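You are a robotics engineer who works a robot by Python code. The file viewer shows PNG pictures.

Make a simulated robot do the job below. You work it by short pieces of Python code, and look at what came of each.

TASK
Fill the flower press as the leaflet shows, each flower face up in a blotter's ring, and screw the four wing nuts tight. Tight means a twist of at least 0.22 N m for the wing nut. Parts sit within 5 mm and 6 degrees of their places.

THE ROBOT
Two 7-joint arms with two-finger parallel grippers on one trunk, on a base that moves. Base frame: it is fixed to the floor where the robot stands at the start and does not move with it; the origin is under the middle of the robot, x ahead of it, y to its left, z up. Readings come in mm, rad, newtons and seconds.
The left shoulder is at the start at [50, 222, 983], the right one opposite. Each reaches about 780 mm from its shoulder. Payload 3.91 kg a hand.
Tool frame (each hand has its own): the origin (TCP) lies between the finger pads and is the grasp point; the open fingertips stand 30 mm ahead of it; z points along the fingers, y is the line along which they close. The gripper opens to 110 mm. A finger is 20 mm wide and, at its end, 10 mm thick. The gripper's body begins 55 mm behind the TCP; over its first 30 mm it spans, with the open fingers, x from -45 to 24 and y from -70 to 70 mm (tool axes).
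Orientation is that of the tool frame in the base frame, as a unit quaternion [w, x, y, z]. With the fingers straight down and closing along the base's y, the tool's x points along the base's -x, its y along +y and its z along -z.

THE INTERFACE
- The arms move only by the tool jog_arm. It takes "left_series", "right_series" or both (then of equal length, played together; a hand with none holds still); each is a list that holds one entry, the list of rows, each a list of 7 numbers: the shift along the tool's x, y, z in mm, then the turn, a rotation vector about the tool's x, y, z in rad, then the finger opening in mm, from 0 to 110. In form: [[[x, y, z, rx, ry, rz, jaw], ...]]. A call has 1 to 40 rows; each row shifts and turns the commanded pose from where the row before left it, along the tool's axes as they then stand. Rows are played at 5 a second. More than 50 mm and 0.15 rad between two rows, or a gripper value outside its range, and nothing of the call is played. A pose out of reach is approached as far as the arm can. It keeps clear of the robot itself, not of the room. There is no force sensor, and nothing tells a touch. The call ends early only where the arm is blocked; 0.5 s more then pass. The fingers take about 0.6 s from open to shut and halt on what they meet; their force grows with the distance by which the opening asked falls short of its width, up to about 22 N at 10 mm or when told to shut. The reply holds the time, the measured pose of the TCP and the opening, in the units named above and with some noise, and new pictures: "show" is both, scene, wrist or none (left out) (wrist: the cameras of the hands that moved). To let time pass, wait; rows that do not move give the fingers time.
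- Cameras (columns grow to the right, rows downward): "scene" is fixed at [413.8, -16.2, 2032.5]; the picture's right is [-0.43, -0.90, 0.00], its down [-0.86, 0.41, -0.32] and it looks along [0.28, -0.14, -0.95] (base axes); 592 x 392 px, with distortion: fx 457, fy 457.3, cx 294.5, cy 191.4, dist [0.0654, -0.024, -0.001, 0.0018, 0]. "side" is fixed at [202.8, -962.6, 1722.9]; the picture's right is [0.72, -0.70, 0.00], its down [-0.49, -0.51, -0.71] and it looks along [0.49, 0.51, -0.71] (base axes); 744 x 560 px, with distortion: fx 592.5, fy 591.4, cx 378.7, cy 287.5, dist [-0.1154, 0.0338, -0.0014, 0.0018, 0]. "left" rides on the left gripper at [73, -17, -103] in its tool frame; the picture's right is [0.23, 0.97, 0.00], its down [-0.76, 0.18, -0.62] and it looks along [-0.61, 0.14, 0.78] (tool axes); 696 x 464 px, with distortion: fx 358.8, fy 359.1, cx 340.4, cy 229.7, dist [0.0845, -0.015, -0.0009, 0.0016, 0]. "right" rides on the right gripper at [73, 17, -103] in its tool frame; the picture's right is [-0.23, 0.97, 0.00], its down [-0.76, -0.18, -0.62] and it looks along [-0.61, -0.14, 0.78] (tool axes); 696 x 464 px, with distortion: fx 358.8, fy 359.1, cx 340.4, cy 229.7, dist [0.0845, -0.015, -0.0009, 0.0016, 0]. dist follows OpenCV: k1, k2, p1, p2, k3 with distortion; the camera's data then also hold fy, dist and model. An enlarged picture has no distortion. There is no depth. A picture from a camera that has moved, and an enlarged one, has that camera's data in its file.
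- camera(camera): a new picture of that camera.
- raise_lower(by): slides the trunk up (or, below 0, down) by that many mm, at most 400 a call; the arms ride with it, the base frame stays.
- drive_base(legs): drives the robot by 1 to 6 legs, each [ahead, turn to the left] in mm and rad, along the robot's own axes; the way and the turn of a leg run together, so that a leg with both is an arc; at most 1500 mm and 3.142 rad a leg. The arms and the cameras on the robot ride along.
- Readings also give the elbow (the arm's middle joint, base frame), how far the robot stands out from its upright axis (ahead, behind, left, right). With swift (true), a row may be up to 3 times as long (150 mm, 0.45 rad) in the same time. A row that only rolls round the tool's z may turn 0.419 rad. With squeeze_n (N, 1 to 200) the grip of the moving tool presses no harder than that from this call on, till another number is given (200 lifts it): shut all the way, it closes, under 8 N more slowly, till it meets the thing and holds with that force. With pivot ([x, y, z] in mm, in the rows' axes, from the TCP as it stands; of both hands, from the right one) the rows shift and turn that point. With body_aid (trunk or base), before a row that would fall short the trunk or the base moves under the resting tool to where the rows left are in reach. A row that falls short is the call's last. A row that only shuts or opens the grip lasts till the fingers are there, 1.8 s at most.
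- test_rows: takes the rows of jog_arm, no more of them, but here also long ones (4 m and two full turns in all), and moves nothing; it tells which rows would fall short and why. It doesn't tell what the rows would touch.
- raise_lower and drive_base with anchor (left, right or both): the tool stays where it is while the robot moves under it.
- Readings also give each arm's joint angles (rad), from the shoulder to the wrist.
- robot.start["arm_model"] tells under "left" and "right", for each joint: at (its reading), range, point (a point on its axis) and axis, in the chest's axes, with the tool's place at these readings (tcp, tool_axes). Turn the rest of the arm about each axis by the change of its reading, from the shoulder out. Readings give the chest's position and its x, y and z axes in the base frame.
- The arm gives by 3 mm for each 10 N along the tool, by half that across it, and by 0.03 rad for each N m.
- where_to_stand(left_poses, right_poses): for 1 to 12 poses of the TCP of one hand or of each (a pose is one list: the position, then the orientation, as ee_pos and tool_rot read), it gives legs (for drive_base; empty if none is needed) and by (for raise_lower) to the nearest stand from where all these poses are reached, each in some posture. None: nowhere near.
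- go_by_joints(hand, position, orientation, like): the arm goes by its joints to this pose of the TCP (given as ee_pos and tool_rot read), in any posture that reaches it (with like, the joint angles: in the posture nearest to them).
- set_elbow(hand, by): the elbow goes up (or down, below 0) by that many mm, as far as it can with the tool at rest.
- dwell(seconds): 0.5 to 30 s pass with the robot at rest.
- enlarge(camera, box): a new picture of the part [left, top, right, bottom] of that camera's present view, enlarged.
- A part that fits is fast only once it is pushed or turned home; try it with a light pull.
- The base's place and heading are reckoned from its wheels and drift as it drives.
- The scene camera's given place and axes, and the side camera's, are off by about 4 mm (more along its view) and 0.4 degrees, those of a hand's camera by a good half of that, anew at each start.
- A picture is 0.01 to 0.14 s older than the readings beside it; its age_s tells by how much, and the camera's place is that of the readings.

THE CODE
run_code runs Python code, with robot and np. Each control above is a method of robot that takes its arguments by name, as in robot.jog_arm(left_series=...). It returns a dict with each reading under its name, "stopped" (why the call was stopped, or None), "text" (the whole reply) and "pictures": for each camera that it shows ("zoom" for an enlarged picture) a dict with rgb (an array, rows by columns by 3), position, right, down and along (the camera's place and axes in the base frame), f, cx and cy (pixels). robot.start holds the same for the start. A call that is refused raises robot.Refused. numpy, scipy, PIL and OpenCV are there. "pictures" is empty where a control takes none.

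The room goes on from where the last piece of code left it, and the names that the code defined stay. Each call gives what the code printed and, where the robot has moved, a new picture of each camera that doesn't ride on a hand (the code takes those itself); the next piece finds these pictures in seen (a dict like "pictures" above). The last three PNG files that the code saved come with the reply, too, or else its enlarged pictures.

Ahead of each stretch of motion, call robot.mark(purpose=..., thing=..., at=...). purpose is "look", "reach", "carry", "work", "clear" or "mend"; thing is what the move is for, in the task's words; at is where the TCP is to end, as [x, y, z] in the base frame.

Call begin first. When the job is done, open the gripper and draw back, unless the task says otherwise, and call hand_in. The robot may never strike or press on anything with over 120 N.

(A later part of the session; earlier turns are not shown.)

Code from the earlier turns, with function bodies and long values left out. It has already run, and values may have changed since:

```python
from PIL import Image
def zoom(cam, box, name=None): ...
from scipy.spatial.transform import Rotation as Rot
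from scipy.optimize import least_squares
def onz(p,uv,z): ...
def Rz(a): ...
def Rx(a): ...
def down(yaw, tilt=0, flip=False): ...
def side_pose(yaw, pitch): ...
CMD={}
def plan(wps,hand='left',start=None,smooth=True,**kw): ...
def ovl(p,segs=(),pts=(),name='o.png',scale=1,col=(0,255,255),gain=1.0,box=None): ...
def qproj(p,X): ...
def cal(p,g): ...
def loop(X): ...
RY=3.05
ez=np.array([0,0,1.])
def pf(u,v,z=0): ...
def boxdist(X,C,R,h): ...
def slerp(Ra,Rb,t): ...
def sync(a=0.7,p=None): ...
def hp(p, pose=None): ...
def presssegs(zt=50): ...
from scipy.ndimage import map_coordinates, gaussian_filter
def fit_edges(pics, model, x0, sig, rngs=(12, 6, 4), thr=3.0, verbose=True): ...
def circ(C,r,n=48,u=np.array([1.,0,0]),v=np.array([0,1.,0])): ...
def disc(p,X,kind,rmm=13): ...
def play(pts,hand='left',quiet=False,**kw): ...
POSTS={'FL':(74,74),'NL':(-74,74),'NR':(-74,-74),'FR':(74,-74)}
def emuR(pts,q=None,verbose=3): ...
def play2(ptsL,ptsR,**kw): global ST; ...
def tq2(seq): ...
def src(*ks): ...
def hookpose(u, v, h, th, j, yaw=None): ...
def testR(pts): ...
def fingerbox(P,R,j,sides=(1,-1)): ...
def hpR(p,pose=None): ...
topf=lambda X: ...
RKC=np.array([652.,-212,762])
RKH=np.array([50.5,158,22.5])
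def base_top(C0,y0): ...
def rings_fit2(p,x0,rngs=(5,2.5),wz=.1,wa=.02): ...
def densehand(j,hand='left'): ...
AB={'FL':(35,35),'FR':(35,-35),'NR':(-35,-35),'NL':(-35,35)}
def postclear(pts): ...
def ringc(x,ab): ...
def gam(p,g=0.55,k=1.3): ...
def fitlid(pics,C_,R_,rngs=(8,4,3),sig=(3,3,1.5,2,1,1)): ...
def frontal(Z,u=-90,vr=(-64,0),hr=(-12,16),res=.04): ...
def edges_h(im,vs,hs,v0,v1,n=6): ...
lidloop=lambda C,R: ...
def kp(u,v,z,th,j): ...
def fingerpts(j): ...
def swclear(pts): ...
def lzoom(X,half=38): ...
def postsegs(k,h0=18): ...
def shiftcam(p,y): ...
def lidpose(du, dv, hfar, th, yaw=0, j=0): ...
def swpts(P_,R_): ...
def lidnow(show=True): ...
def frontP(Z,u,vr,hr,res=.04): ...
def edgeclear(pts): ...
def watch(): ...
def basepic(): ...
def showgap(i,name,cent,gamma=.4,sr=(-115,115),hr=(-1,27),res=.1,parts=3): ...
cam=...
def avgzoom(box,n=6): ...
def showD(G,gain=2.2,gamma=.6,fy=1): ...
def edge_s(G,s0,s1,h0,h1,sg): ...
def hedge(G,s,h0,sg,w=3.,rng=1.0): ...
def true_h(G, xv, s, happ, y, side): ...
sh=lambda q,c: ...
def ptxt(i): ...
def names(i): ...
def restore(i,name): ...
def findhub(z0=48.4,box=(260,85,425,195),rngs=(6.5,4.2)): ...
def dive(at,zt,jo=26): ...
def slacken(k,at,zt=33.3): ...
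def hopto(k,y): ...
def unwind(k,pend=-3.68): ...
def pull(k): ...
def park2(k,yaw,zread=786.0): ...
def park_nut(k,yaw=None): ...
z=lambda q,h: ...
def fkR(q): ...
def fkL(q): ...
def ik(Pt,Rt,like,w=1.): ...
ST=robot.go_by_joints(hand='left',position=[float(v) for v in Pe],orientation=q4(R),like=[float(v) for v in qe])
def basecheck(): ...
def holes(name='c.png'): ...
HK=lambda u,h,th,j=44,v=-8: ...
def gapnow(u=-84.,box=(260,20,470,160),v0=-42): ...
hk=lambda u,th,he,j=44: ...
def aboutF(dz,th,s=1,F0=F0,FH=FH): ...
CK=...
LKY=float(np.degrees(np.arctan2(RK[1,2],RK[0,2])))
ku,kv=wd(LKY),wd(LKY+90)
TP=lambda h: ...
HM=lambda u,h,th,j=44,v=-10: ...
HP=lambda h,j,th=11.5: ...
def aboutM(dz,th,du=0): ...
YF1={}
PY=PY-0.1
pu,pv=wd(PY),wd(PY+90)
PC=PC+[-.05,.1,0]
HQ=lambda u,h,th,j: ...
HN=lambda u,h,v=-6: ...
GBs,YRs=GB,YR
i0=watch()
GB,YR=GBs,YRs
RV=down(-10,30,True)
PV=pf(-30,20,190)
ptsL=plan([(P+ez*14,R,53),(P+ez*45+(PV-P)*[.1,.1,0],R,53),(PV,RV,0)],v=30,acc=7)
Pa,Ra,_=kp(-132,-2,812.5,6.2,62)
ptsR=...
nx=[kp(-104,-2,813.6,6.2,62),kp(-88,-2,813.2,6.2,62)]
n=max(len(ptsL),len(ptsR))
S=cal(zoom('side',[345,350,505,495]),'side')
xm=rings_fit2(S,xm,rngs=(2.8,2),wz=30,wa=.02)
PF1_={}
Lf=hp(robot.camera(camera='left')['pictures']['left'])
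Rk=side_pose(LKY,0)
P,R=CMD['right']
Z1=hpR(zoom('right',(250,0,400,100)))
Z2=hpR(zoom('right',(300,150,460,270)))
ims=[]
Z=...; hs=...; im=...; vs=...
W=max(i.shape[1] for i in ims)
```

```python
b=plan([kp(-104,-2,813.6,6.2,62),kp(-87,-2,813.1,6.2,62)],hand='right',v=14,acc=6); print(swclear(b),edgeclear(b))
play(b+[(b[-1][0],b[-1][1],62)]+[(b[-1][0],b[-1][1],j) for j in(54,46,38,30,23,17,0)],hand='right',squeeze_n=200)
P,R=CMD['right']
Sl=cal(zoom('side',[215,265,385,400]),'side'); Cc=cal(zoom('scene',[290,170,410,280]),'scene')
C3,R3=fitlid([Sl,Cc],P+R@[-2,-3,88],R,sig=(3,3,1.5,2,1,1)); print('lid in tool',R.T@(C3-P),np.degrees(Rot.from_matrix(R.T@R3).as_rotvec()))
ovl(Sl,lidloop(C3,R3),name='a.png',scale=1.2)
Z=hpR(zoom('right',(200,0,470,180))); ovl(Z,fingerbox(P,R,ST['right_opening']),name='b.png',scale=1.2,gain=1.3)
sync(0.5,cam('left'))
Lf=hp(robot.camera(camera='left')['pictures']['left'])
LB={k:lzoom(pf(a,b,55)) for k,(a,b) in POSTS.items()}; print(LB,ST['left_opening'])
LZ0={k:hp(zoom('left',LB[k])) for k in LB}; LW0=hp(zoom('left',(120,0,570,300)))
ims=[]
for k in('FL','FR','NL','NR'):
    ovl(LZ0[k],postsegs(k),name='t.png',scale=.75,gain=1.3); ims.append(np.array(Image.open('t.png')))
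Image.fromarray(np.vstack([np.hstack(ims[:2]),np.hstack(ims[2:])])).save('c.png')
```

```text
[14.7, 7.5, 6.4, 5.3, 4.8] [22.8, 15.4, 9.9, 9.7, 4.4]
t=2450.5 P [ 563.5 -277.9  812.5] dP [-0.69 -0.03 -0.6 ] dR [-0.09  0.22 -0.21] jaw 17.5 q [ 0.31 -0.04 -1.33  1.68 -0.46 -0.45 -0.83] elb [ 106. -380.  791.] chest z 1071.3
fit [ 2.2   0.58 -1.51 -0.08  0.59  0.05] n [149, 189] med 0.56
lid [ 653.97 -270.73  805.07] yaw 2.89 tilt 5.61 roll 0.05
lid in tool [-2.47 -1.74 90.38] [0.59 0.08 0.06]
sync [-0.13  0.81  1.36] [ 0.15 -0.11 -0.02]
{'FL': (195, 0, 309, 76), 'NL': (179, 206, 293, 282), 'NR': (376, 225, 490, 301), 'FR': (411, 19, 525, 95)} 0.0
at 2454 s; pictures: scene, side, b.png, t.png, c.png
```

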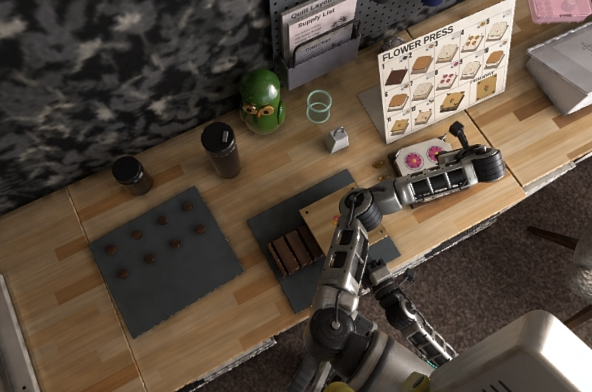

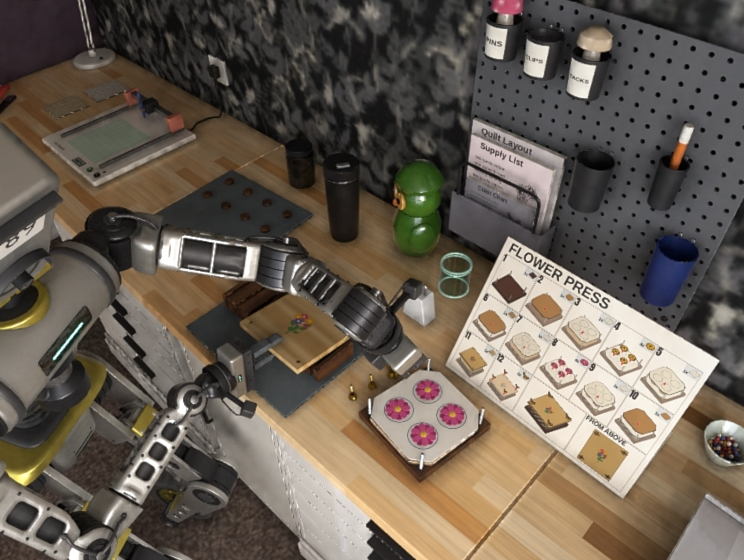

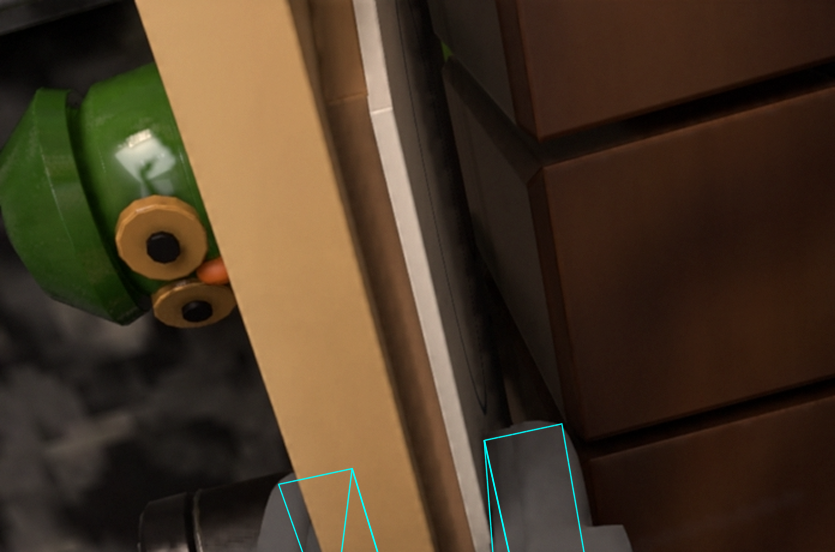

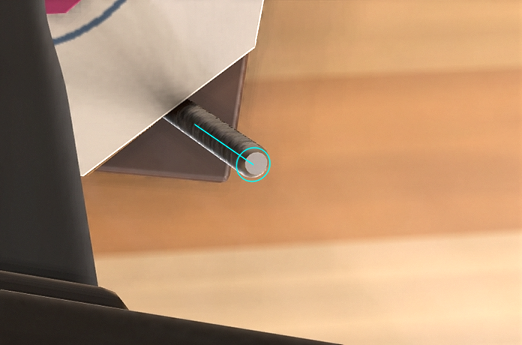

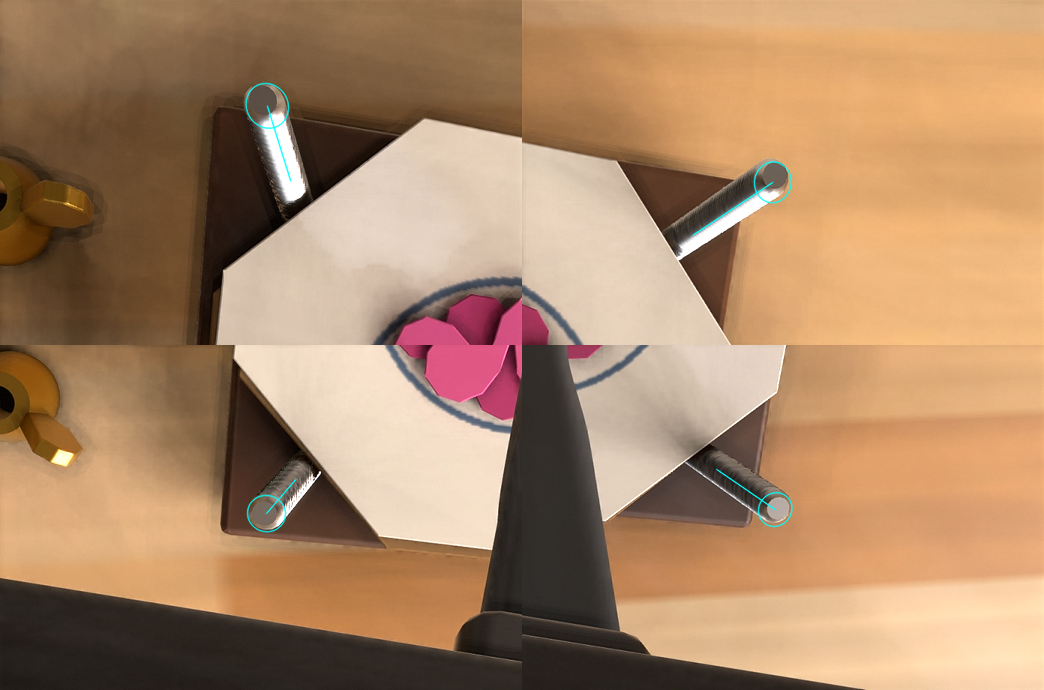

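```python
LT=(R.T@(C3-P)+[0,.6,0],Rx(-0.3))
pick={'FL':(263,100),'FR':(253,176),'NL':(263,168),'NR':(256,164)}
an=np.arange(32)*np.pi/16; CIR=np.stack([np.cos(an),np.sin(an),0*an],1); TAN=np.stack([-np.sin(an),np.cos(an),0*an],1)
TIP={}
for k in pick:
    X0=onz(LZ0[k],(np.array(pick[k])+.5)/.75-.5,PC[2]+49.5)
    x=fit_edges([LZ0[k]],lambda x,p:(X0+[x[0],x[1],0]+CIR*(2+x[2]),TAN),[0,0,0],(1,1,.3),rngs=(4,3),thr=1.5,verbose=False)
    X1=X0+[x[0],x[1],0]; TIP[k]=qproj(LZ0[k],X1)[0]; print(k,x,topf(X1))
f=lambda y:np.concatenate([(qproj(shiftcam(LZ0[k],y),pf(*POSTS[k],49.5))[0]-TIP[k]) for k in TIP]+[y/np.array([5,5,5,2,.25,.25])])
s=least_squares(f,np.zeros(6)); YL=s.x; print(YL,s.fun.round(1)); assert np.abs(s.fun).max()<3
P,R=CMD['right']; H=lidpose(0,0,66,7.0)
ptsC=plan([(P+ez*14,R,0),(P+np.array([8,-45,35]),R,0),(H[0]+np.array([-8,120,6]),H[1],0),(H[0]+np.array([0,25,2]),H[1],0),H],hand='right',v=36,acc=8); print(len(ptsC),testR(ptsC),H[0])
cl=[round(float(boxdist(swpts(*p[:2]),PC+[0,0,15],Rz(PY),[78,78,34.5]).min()),1) for p in ptsC]; print(cl); print([round(float(swpts(*p[:2])[:,2].min()),1) for p in ptsC]); print(edgeclear([(p[0],p[1],17) for p in ptsC]))
dn=[lidpose(0,0,h,7.0) for h in(55,50,45,40,35,30,27)]; print(testR(ptsC+dn),edgeclear([(p[0],p[1],17) for p in dn])); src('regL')
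assert min(cl)>7 and 'every' in testR(ptsC+dn)
robot.mark(purpose='mend',thing='lid',at=[float(v) for v in lidpose(0,0,27,7.0)[0]])
play(ptsC,hand='right')
Cl,Rl,Cs,Rs=lidnow()
```

```text
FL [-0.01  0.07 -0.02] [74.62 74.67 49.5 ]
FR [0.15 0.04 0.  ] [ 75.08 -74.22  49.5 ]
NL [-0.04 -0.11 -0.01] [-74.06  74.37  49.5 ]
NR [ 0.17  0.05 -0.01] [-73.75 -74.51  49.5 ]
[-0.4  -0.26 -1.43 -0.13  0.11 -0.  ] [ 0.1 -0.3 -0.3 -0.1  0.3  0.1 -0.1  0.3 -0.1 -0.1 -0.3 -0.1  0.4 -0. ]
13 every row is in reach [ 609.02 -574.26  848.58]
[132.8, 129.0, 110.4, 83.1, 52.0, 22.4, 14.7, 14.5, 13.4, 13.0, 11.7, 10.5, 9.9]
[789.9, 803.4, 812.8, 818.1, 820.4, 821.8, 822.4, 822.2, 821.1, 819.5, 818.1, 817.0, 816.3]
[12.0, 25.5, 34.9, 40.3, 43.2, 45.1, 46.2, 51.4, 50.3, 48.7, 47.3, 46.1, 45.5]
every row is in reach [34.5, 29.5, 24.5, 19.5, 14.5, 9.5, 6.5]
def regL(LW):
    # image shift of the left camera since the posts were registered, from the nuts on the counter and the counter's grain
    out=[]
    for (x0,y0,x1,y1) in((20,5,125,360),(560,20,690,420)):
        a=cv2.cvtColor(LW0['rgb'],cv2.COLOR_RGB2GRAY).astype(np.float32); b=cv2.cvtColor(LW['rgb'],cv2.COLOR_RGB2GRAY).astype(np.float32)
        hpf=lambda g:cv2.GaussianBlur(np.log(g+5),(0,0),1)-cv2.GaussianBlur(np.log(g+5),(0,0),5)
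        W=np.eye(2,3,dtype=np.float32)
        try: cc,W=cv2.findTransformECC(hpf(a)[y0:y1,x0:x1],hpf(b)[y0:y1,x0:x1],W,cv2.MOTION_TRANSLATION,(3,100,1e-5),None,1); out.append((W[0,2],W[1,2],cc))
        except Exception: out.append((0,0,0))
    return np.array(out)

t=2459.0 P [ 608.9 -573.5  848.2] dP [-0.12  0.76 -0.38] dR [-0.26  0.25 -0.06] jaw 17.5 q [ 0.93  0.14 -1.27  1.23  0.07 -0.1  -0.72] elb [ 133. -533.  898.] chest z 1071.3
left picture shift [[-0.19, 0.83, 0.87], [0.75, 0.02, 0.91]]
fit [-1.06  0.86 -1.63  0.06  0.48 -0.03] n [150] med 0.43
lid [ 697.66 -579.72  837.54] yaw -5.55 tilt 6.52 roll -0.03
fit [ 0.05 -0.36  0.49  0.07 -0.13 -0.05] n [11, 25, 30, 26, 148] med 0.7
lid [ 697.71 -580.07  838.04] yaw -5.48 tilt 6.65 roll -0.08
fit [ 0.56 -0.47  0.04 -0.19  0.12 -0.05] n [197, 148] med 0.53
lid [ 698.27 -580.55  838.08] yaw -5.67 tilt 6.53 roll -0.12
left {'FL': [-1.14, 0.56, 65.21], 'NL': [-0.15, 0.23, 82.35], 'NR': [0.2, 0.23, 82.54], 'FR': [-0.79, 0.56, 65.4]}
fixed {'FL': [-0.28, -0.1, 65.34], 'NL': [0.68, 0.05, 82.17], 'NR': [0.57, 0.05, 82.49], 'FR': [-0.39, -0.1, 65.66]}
at 2464 s; pictures: scene, side, a.png, b.png, t.png
```

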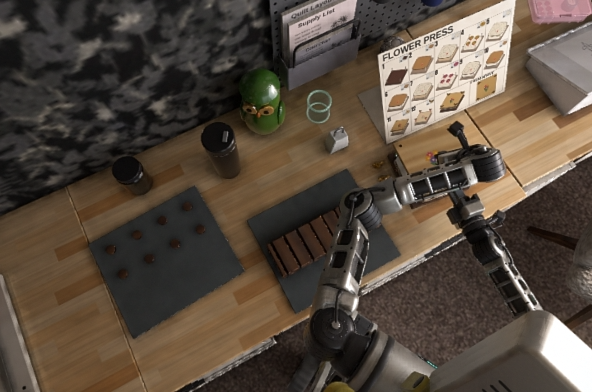

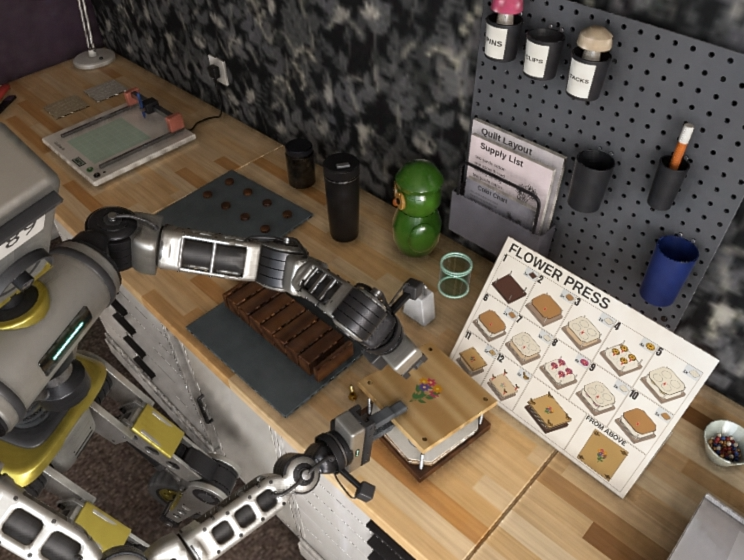

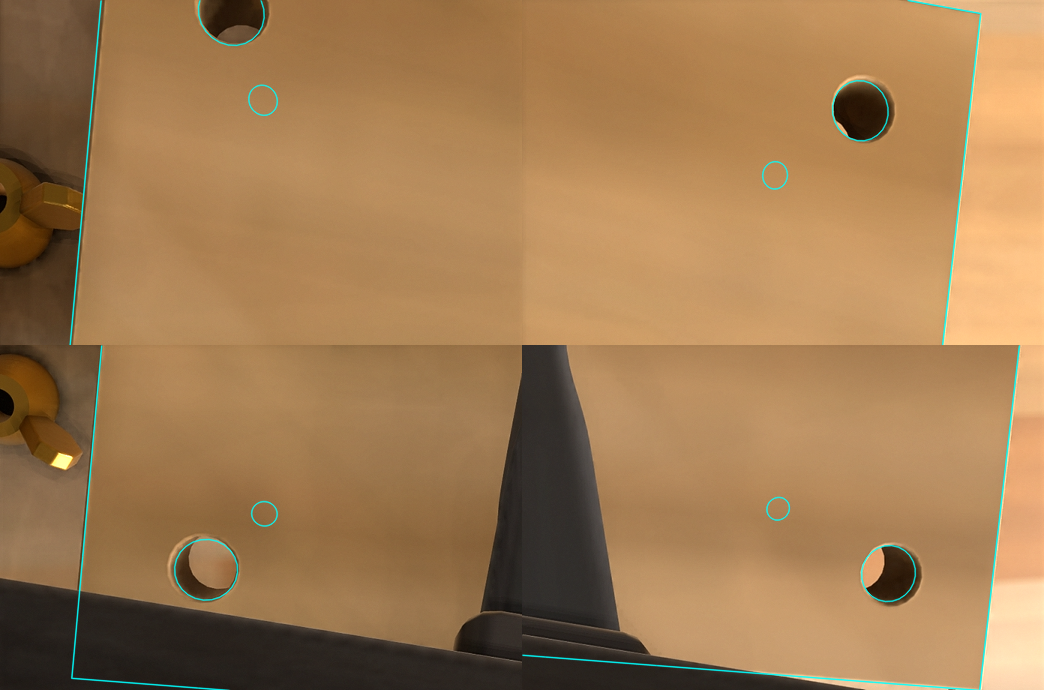

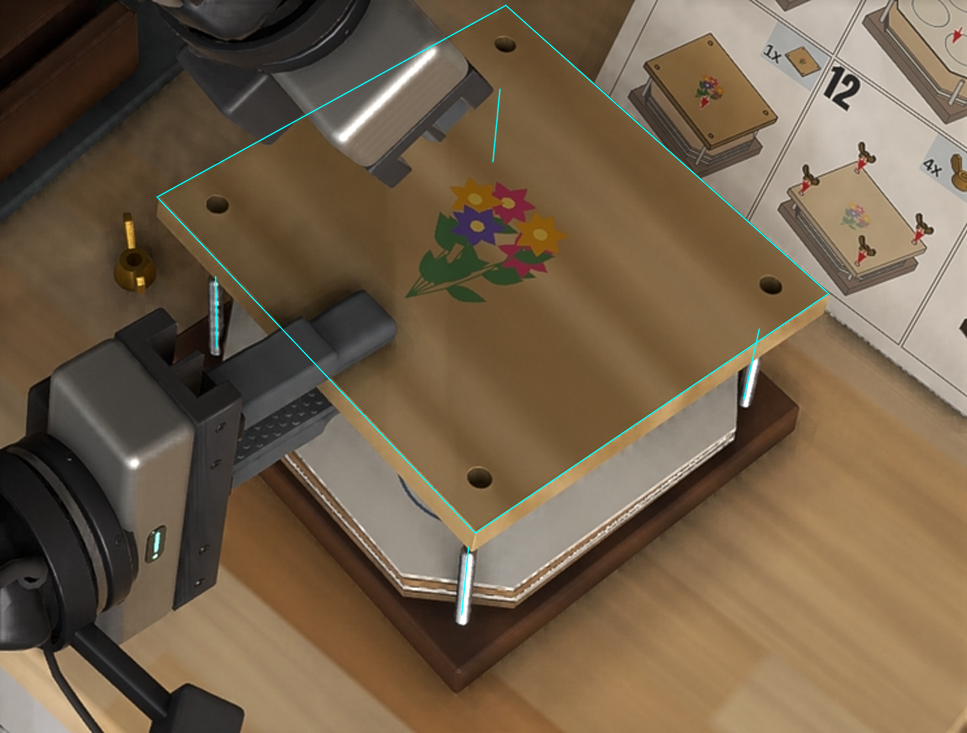

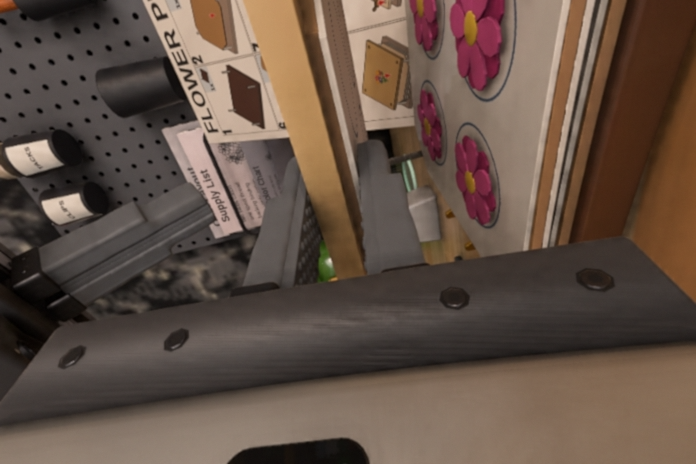

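```python
P,R=CMD['right']; Cm=(Cl+Cs)/2; LT=(R.T@(Cm-P),R.T@slerp(Rl,Rs,.5)); BP0=basepic()
D=pu*0.3-pv*0.15
pts=[(P+D*min(1,(i+1)/2)-ez*d,R,0) for i,d in enumerate((1.5,4,7,10,13,15.5,18,20))]
play(pts,hand='right'); basecheck()
Cl,Rl,Cs,Rs=lidnow()
```

```text
t=2467.5 P [ 610.2 -573.7  828.4] dP [ 0.9   0.74 -0.18] dR [-0.32  0.2  -0.  ] jaw 17.5 q [ 0.89  0.12 -1.25  1.17  0.03 -0.05 -0.74] elb [ 137. -524.  890.] chest z 1071.3
base shift px (np.int64(0), np.int64(0), 0.99)
left picture shift [[-0.26, 0.78, 0.91], [0.51, 0.7, 0.99]]
fit [ 0.39 -0.17 -1.3   0.03  0.21  0.08] n [195] med 0.3
lid [ 698.66 -580.66  816.76] yaw -5.54 tilt 6.38 roll -0.02
fit [ 0.01  0.02  0.08  0.04 -0.22  0.09] n [29, 23, 31, 32, 193] med 0.51
lid [ 698.67 -580.64  816.83] yaw -5.5 tilt 6.6 roll 0.08
fit [ 0.23 -0.53  0.4  -0.11  0.02 -0.15] n [197, 151] med 0.5
lid [ 698.9  -581.17  817.23] yaw -5.61 tilt 6.57 roll -0.08
left {'FL': [-0.07, 0.09, 44.27], 'NL': [0.91, -0.19, 61.27], 'NR': [1.17, -0.19, 61.07], 'FR': [0.19, 0.09, 44.07]}
fixed {'FL': [0.33, -0.57, 44.5], 'NL': [1.31, -0.57, 61.44], 'NR': [1.33, -0.57, 61.64], 'FR': [0.36, -0.57, 44.7]}
at 2472 s; pictures: scene, side, a.png, b.png, t.png
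```

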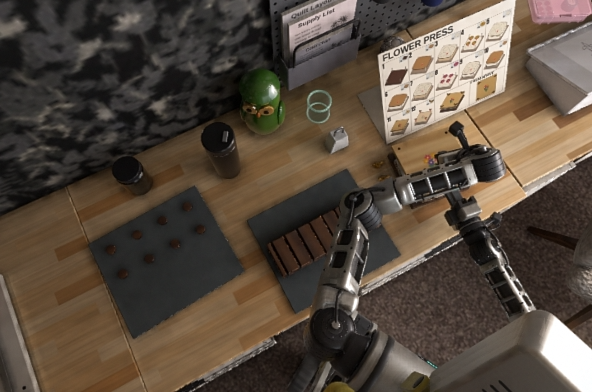

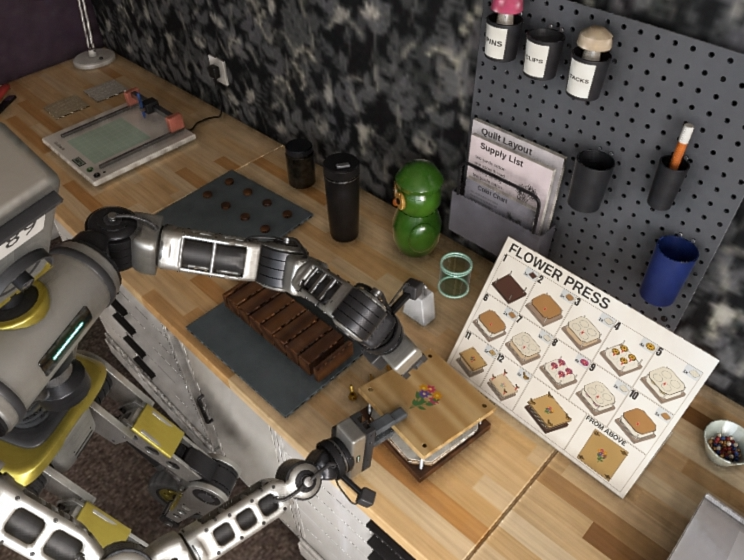

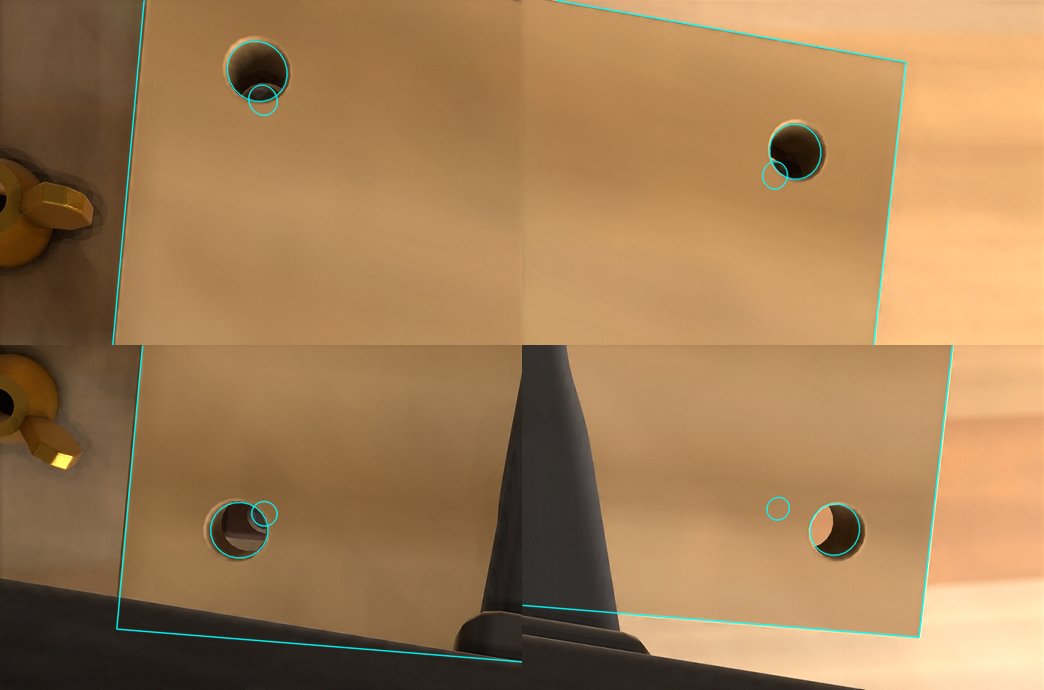

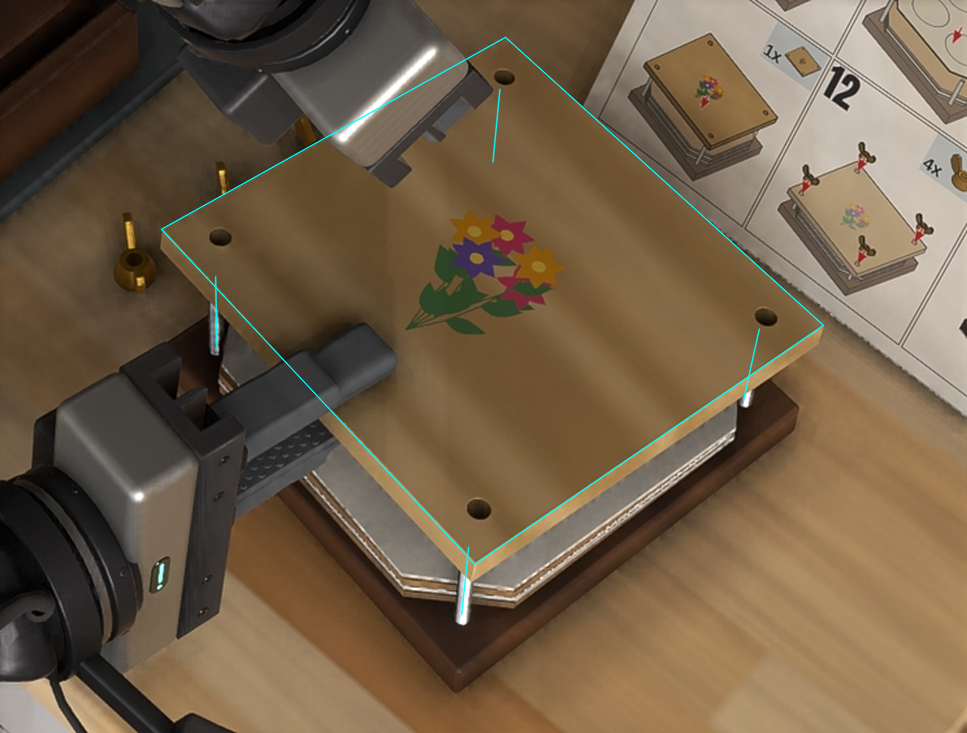

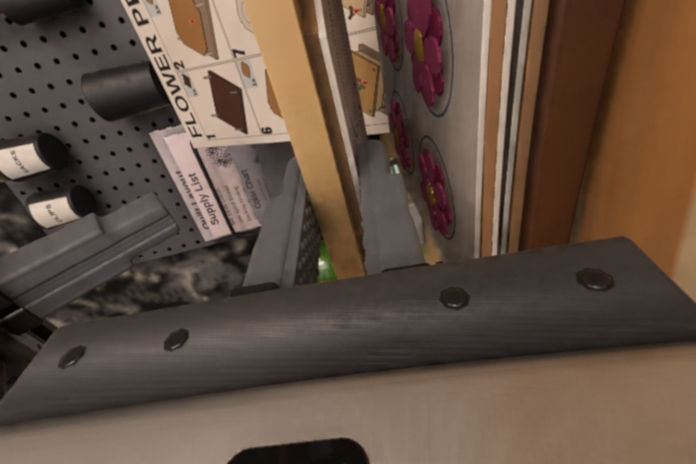

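```python
P,R=CMD['right']
D=-pu*0.85+pv*0.2
pts=[(P+D*min(1,(i+1)/3)-ez*d,R,0) for i,d in enumerate((1.2,3.2,5.6,8,10.4,12.6,14.6,16.2))]; print(edgeclear([(p[0],p[1],17) for p in pts]))
play(pts,hand='right'); basecheck()
Cl,Rl,Cs,Rs=lidnow()
Z=hpR(zoom('right',(300,0,600,200)))
im,vs,hs=frontP(Z,-84.3,(-66,0),(-4,30))
for v0 in(-50,-35): print(v0,edges_h(im,vs,hs,v0,v0+6,10))
P,R=CMD['right']; ovl(Z,fingerbox(P,R,17.5),name='c.png',scale=1.3,gain=1.4)
print('pad tip by CMD',topf(P+R@[0,8.75,30]),'pitch',np.degrees(np.arcsin(-R[2,2])))
print('blotter underside at pad tip by the lid fit',topf(Cs+Rs@[0,12,-60.4]),topf(Cl+Rl@[0,12,-60.4]))
```

```text
[24.3, 22.3, 19.9, 17.5, 15.1, 12.9, 10.9, 9.3]
t=2476.1 P [ 609.9 -573.   812.5] dP [1.42 1.16 0.12] dR [-0.33  0.09 -0.12] jaw 17.5 q [ 0.85  0.1  -1.23  1.12  0.01 -0.01 -0.76] elb [ 136. -517.  881.] chest z 1071.3
base shift px (np.int64(0), np.int64(0), 0.97)
left picture shift [[-0.28, 0.8, 0.9], [0.56, 0.61, 0.99]]
fit [ 0.65 -0.27 -0.63  0.07 -0.13  0.3 ] n [198] med 0.46
lid [ 698.1  -580.48  801.23] yaw -5.5 tilt 6.72 roll 0.2
fit [ 0.01  0.09  0.02  0.    0.06 -0.16] n [31, 33, 31, 36, 194] med 0.52
lid [ 698.11 -580.39  801.24] yaw -5.5 tilt 6.65 roll 0.04
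fit [ 0.55 -0.2   0.07 -0.14  0.23 -0.1 ] n [183, 156] med 0.48
lid [ 698.66 -580.6   801.32] yaw -5.64 tilt 6.42 roll -0.06
left {'FL': [-0.68, 0.27, 28.57], 'NL': [0.32, -0.01, 45.71], 'NR': [0.59, -0.01, 45.6], 'FR': [-0.41, 0.27, 28.46]}
fixed {'FL': [0.12, -0.07, 28.8], 'NL': [1.04, 0.01, 45.34], 'NR': [0.98, 0.01, 45.51], 'FR': [0.05, -0.07, 28.96]}
-50 [(27.16, 9.3), (24.48, 10.1), (19.12, 15.0), (17.12, 14.1), (12.92, 26.5), (10.68, 35.7), (8.24, 26.4), (6.24, 25.6), (5.72, 20.1), (1.76, 23.5)]
-35 [(29.64, 5.9), (28.76, 9.5), (19.32, 16.1), (17.32, 16.3), (13.04, 23.4), (10.8, 35.4), (8.4, 23.2), (6.4, 20.5), (5.8, 18.2), (1.84, 23.8)]
pad tip by CMD [-60.39  -2.42  41.99] pitch 6.699999999999994
blotter underside at pad tip by the lid fit [-60.15   0.    37.94] [-60.73   0.02  38.12]
at 2481 s; pictures: scene, side, b.png, t.png, c.png
```

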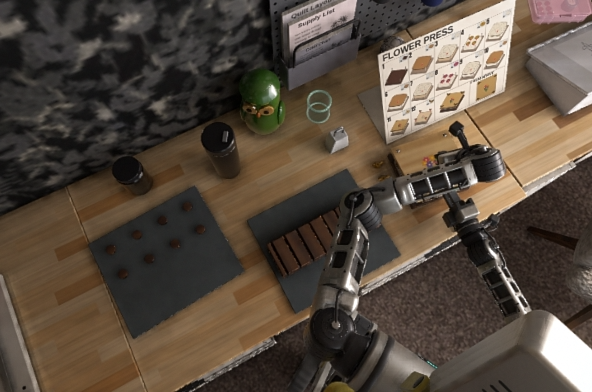

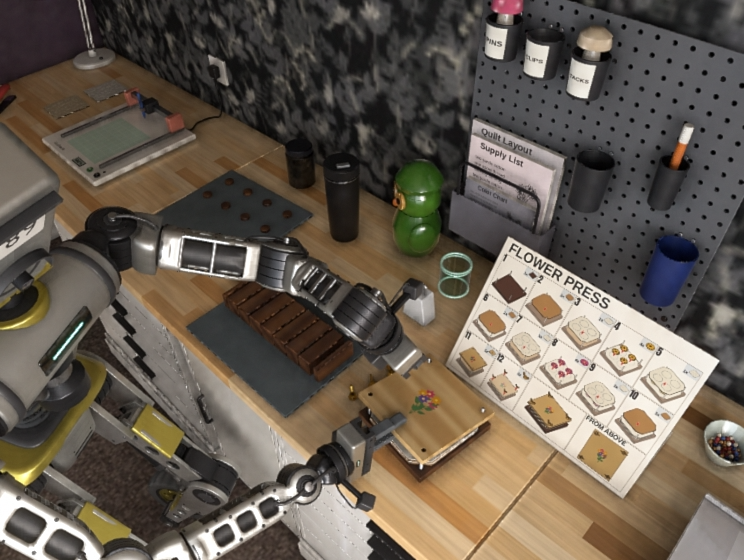

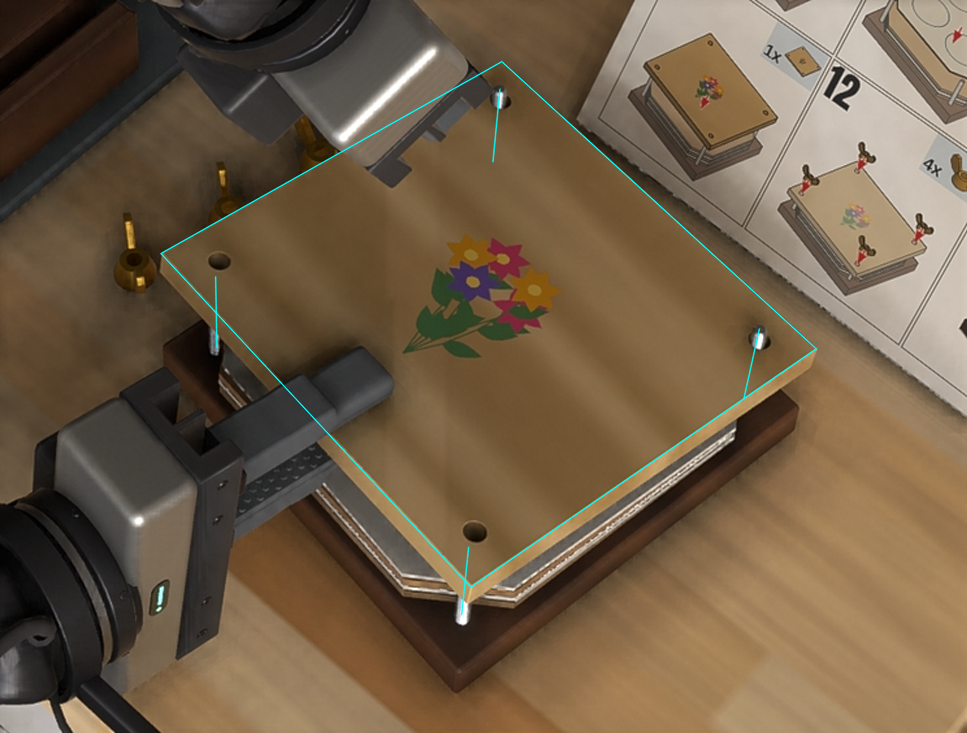

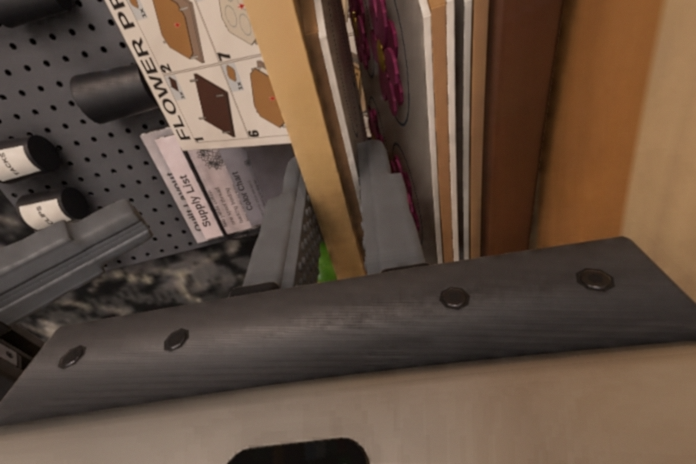

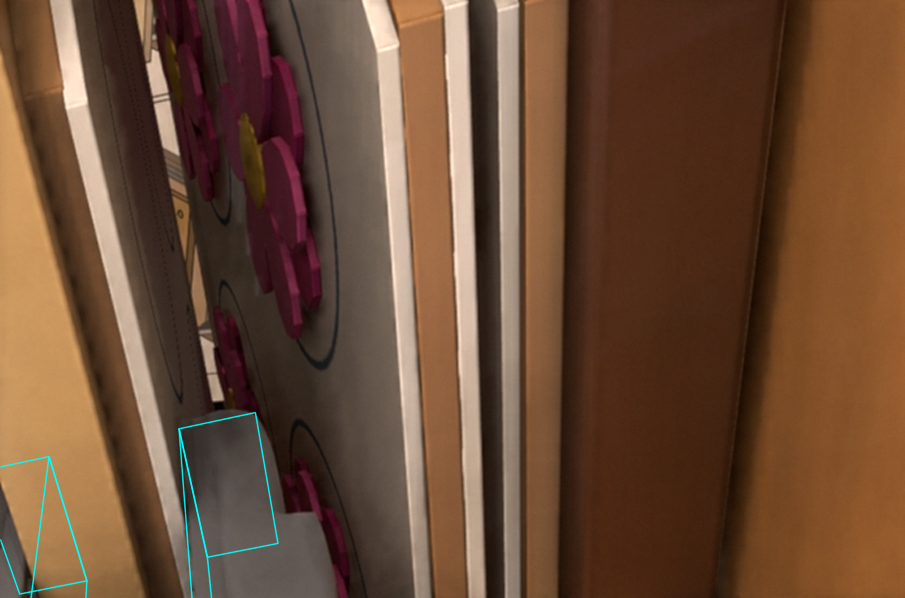

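```python
P,R=CMD['right']; CMD['right']=(P-ez*2.2,R); P,R=CMD['right']; t0=topf(P+R@[0,8.55,30]); yw=np.degrees(np.arctan2(R[1,2],R[0,2])); print(t0,yw)
HP=lambda u,h,th,j:hookpose(u,t0[1],h,th,j,yaw=yw)
A=[HP(t0[0]-.05,39.3,6.7,17.1)[:2]+(0,),HP(t0[0]-.1,38.4,6.8,17.1)[:2]+(0,),HP(t0[0]-.1,37.6,6.9,17.1)[:2]+(14,),HP(t0[0]-.2,37.1,7.0,20),HP(t0[0]-.3,36.3,7.3,23),HP(t0[0]-.4,35.4,7.6,26),HP(t0[0]-.5,34.5,7.9,29),HP(t0[0]-.6,33.8,8.2,31),HP(t0[0]-1.4,33.4,8.5,31)]
B=[HP(u,h,th,31) for u,h,th in((-63.5,32.9,9),(-66.8,32.2,9.5),(-70.5,31.6,10),(-74.5,31,10.7),(-78,30.6,11.3),(-80.5,30.3,11.8))]
print(testR(A+B),edgeclear([(p[0],p[1],max(p[2],17)) for p in A+B]))
robot.mark(purpose='mend',thing='lid',at=[float(v) for v in HP(-99,27,13,31)[0]])
play(A+B,hand='right'); basecheck()
Z=hpR(zoom('right',(260,0,560,200))); ovl(Z,fingerbox(*CMD['right'],31),name='b.png',scale=1.4,gain=1.4)
im,vs,hs=frontP(Z,-84.3,(-66,0),(-4,50))
for v0 in(-35,-20): print(v0,edges_h(im,vs,hs,v0,v0+6,14))
```

```text
[-60.36  -2.42  39.99] -5.6063235176049275
every row is in reach [6.4, 5.6, 5.0, 6.1, 7.3, 8.3, 9.4, 10.2, 10.3, 10.6, 10.7, 10.9, 11.4, 12.0, 12.5]
t=2486.3 P [ 590.8 -572.4  813.1] dP [-0.23  0.04  3.29] dR [ 0.21 -0.08 -0.18] jaw 31.2 q [ 0.93  0.19 -1.35  1.25  0.09 -0.13 -0.69] elb [ 120. -536.  896.] chest z 1071.3
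base shift px (np.int64(0), np.int64(0), 0.96)
-35 [(37.04, 16.4), (33.48, 23.8), (31.16, 42.0), (28.52, 21.1), (27.52, 13.1), (25.96, 10.6), (17.04, 18.0), (15.0, 15.2), (10.76, 19.7), (8.52, 34.0), (6.24, 20.6), (4.2, 18.1), (3.64, 16.8), (-0.32, 19.9)]
-20 [(49.64, 31.9), (37.04, 14.1), (33.44, 20.4), (31.12, 43.3), (30.44, 7.2), (17.12, 15.8), (15.08, 16.2), (14.76, 11.1), (10.76, 19.4), (8.48, 31.4), (6.28, 20.0), (4.24, 17.2), (3.6, 15.0), (-0.36, 16.9)]
at 2486 s; pictures: scene, side, b.png
```

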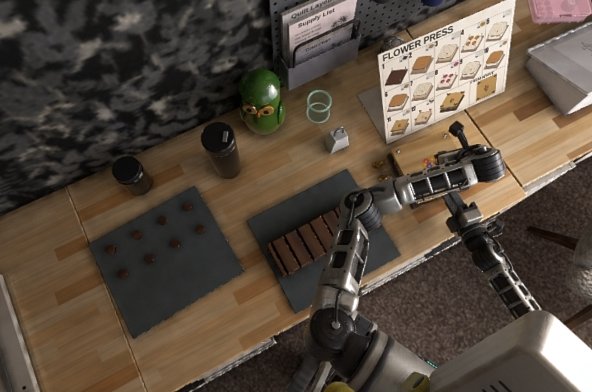

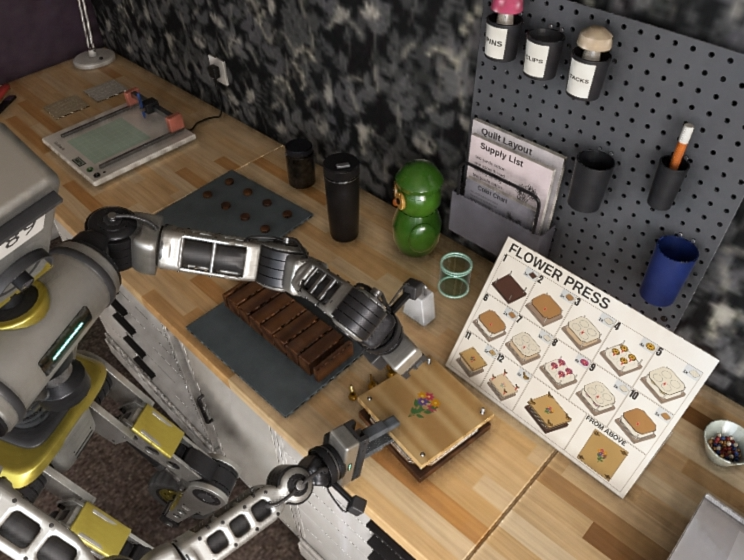

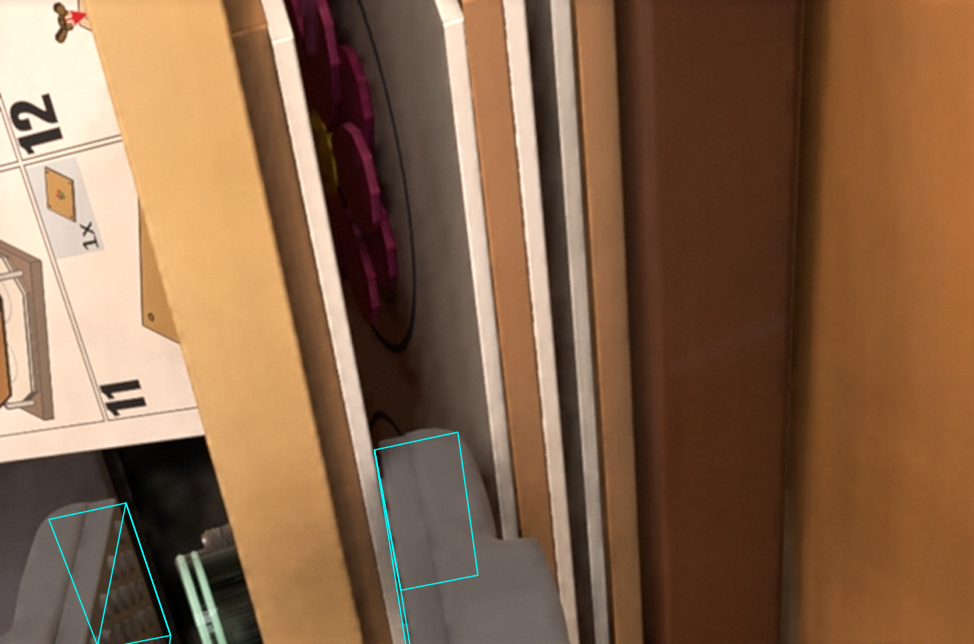

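```python
Cc_=[HP(u,h-.3,th,31) for u,h,th in((-82,29.6,12.3),(-83.6,29.1,12.8),(-85.2,28.9,13.2),(-86.6,28.8,13.5),(-87.8,28.7,13.6),(-89,28.3,13.6),(-90,27.6,13.6),(-91.2,27.0,13.6),(-93,26.8,13.5),(-96,26.8,13.3),(-99,27,13))]
play(Cc_,hand='right'); basecheck()
Z=hpR(zoom('right',(260,0,560,200))); ovl(Z,fingerbox(*CMD['right'],31),name='c.png',scale=1.4,gain=1.4)
im,vs,hs=frontP(Z,-84.3,(-66,0),(-4,50))
for v0 in(-35,-20): print(v0,edges_h(im,vs,hs,v0,v0+6,14))
LW=shiftcam(hp(zoom('left',(120,0,570,300))),YL); Ls=[shiftcam(hp(zoom('left',LB[k])),YL) for k in LB]
Cl,Rl=fitlid([LW],pf(0,0,33),side_pose(PY,0),rngs=(9,5),sig=(3,3,2,2,1,1)); Cl,Rl=fitlid(Ls+[LW],Cl,Rl,rngs=(7,4),sig=(2,2,2,1,1,1)); print(topf(Cl))
ovl(LW,lidloop(Cl,Rl)+[s for a,b in POSTS.values() for s in loop(circ(pf(a,b,49.5),2))],name='a.png',scale=1.3)
S=cal(zoom('side',[345,350,505,490]),'side'); ovl(S,presssegs(49.5),name='b.png',scale=1.3)
xb=fit_edges([S],base_top(PC,PY),[0,0,0,0],(3,3,.01,1.5),rngs=(6,4,3))
```

```text
t=2489.2 P [ 572.6 -570.1  809.7] dP [-0.46  0.58  2.95] dR [-0.08 -0.24 -0.04] jaw 31.0 q [ 0.92  0.25 -1.36  1.34  0.09 -0.16 -0.69] elb [ 103. -544.  898.] chest z 1071.3
base shift px (np.int64(0), np.int64(0), 0.95)
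-35 [(43.52, 5.8), (42.76, 6.8), (42.4, 5.8), (24.28, 14.9), (21.16, 22.2), (18.84, 34.3), (15.76, 21.5), (13.76, 12.8), (9.64, 15.9), (7.4, 31.6), (5.0, 20.9), (2.92, 17.7), (2.48, 14.8), (-1.52, 18.7)]
-20 [(46.92, 6.0), (43.08, 6.6), (42.64, 5.2), (24.28, 14.0), (21.12, 19.0), (18.8, 32.0), (15.88, 20.3), (13.84, 14.0), (9.68, 14.7), (7.4, 29.6), (5.08, 19.0), (2.96, 17.0), (2.48, 13.5), (-1.52, 17.5)]
fit [-1.66 -0.52 -1.58  0.09 -0.09  0.24] n [175] med 0.66
lid [ 695.78 -580.98  789.62] yaw -5.51 tilt 0.09 roll 0.24
fit [-0.14 -0.21  0.19 -0.08  0.07 -0.17] n [33, 35, 31, 31, 172] med 0.62
lid [ 695.64 -581.19  789.81] yaw -5.6 tilt 0.02 roll 0.06
[-1.72 -0.9  31.61]
fit [ 0.04 -0.09 -0.    0.07] n [53] med 0.0
at 2489 s; pictures: scene, side, c.png, a.png, b.png
```

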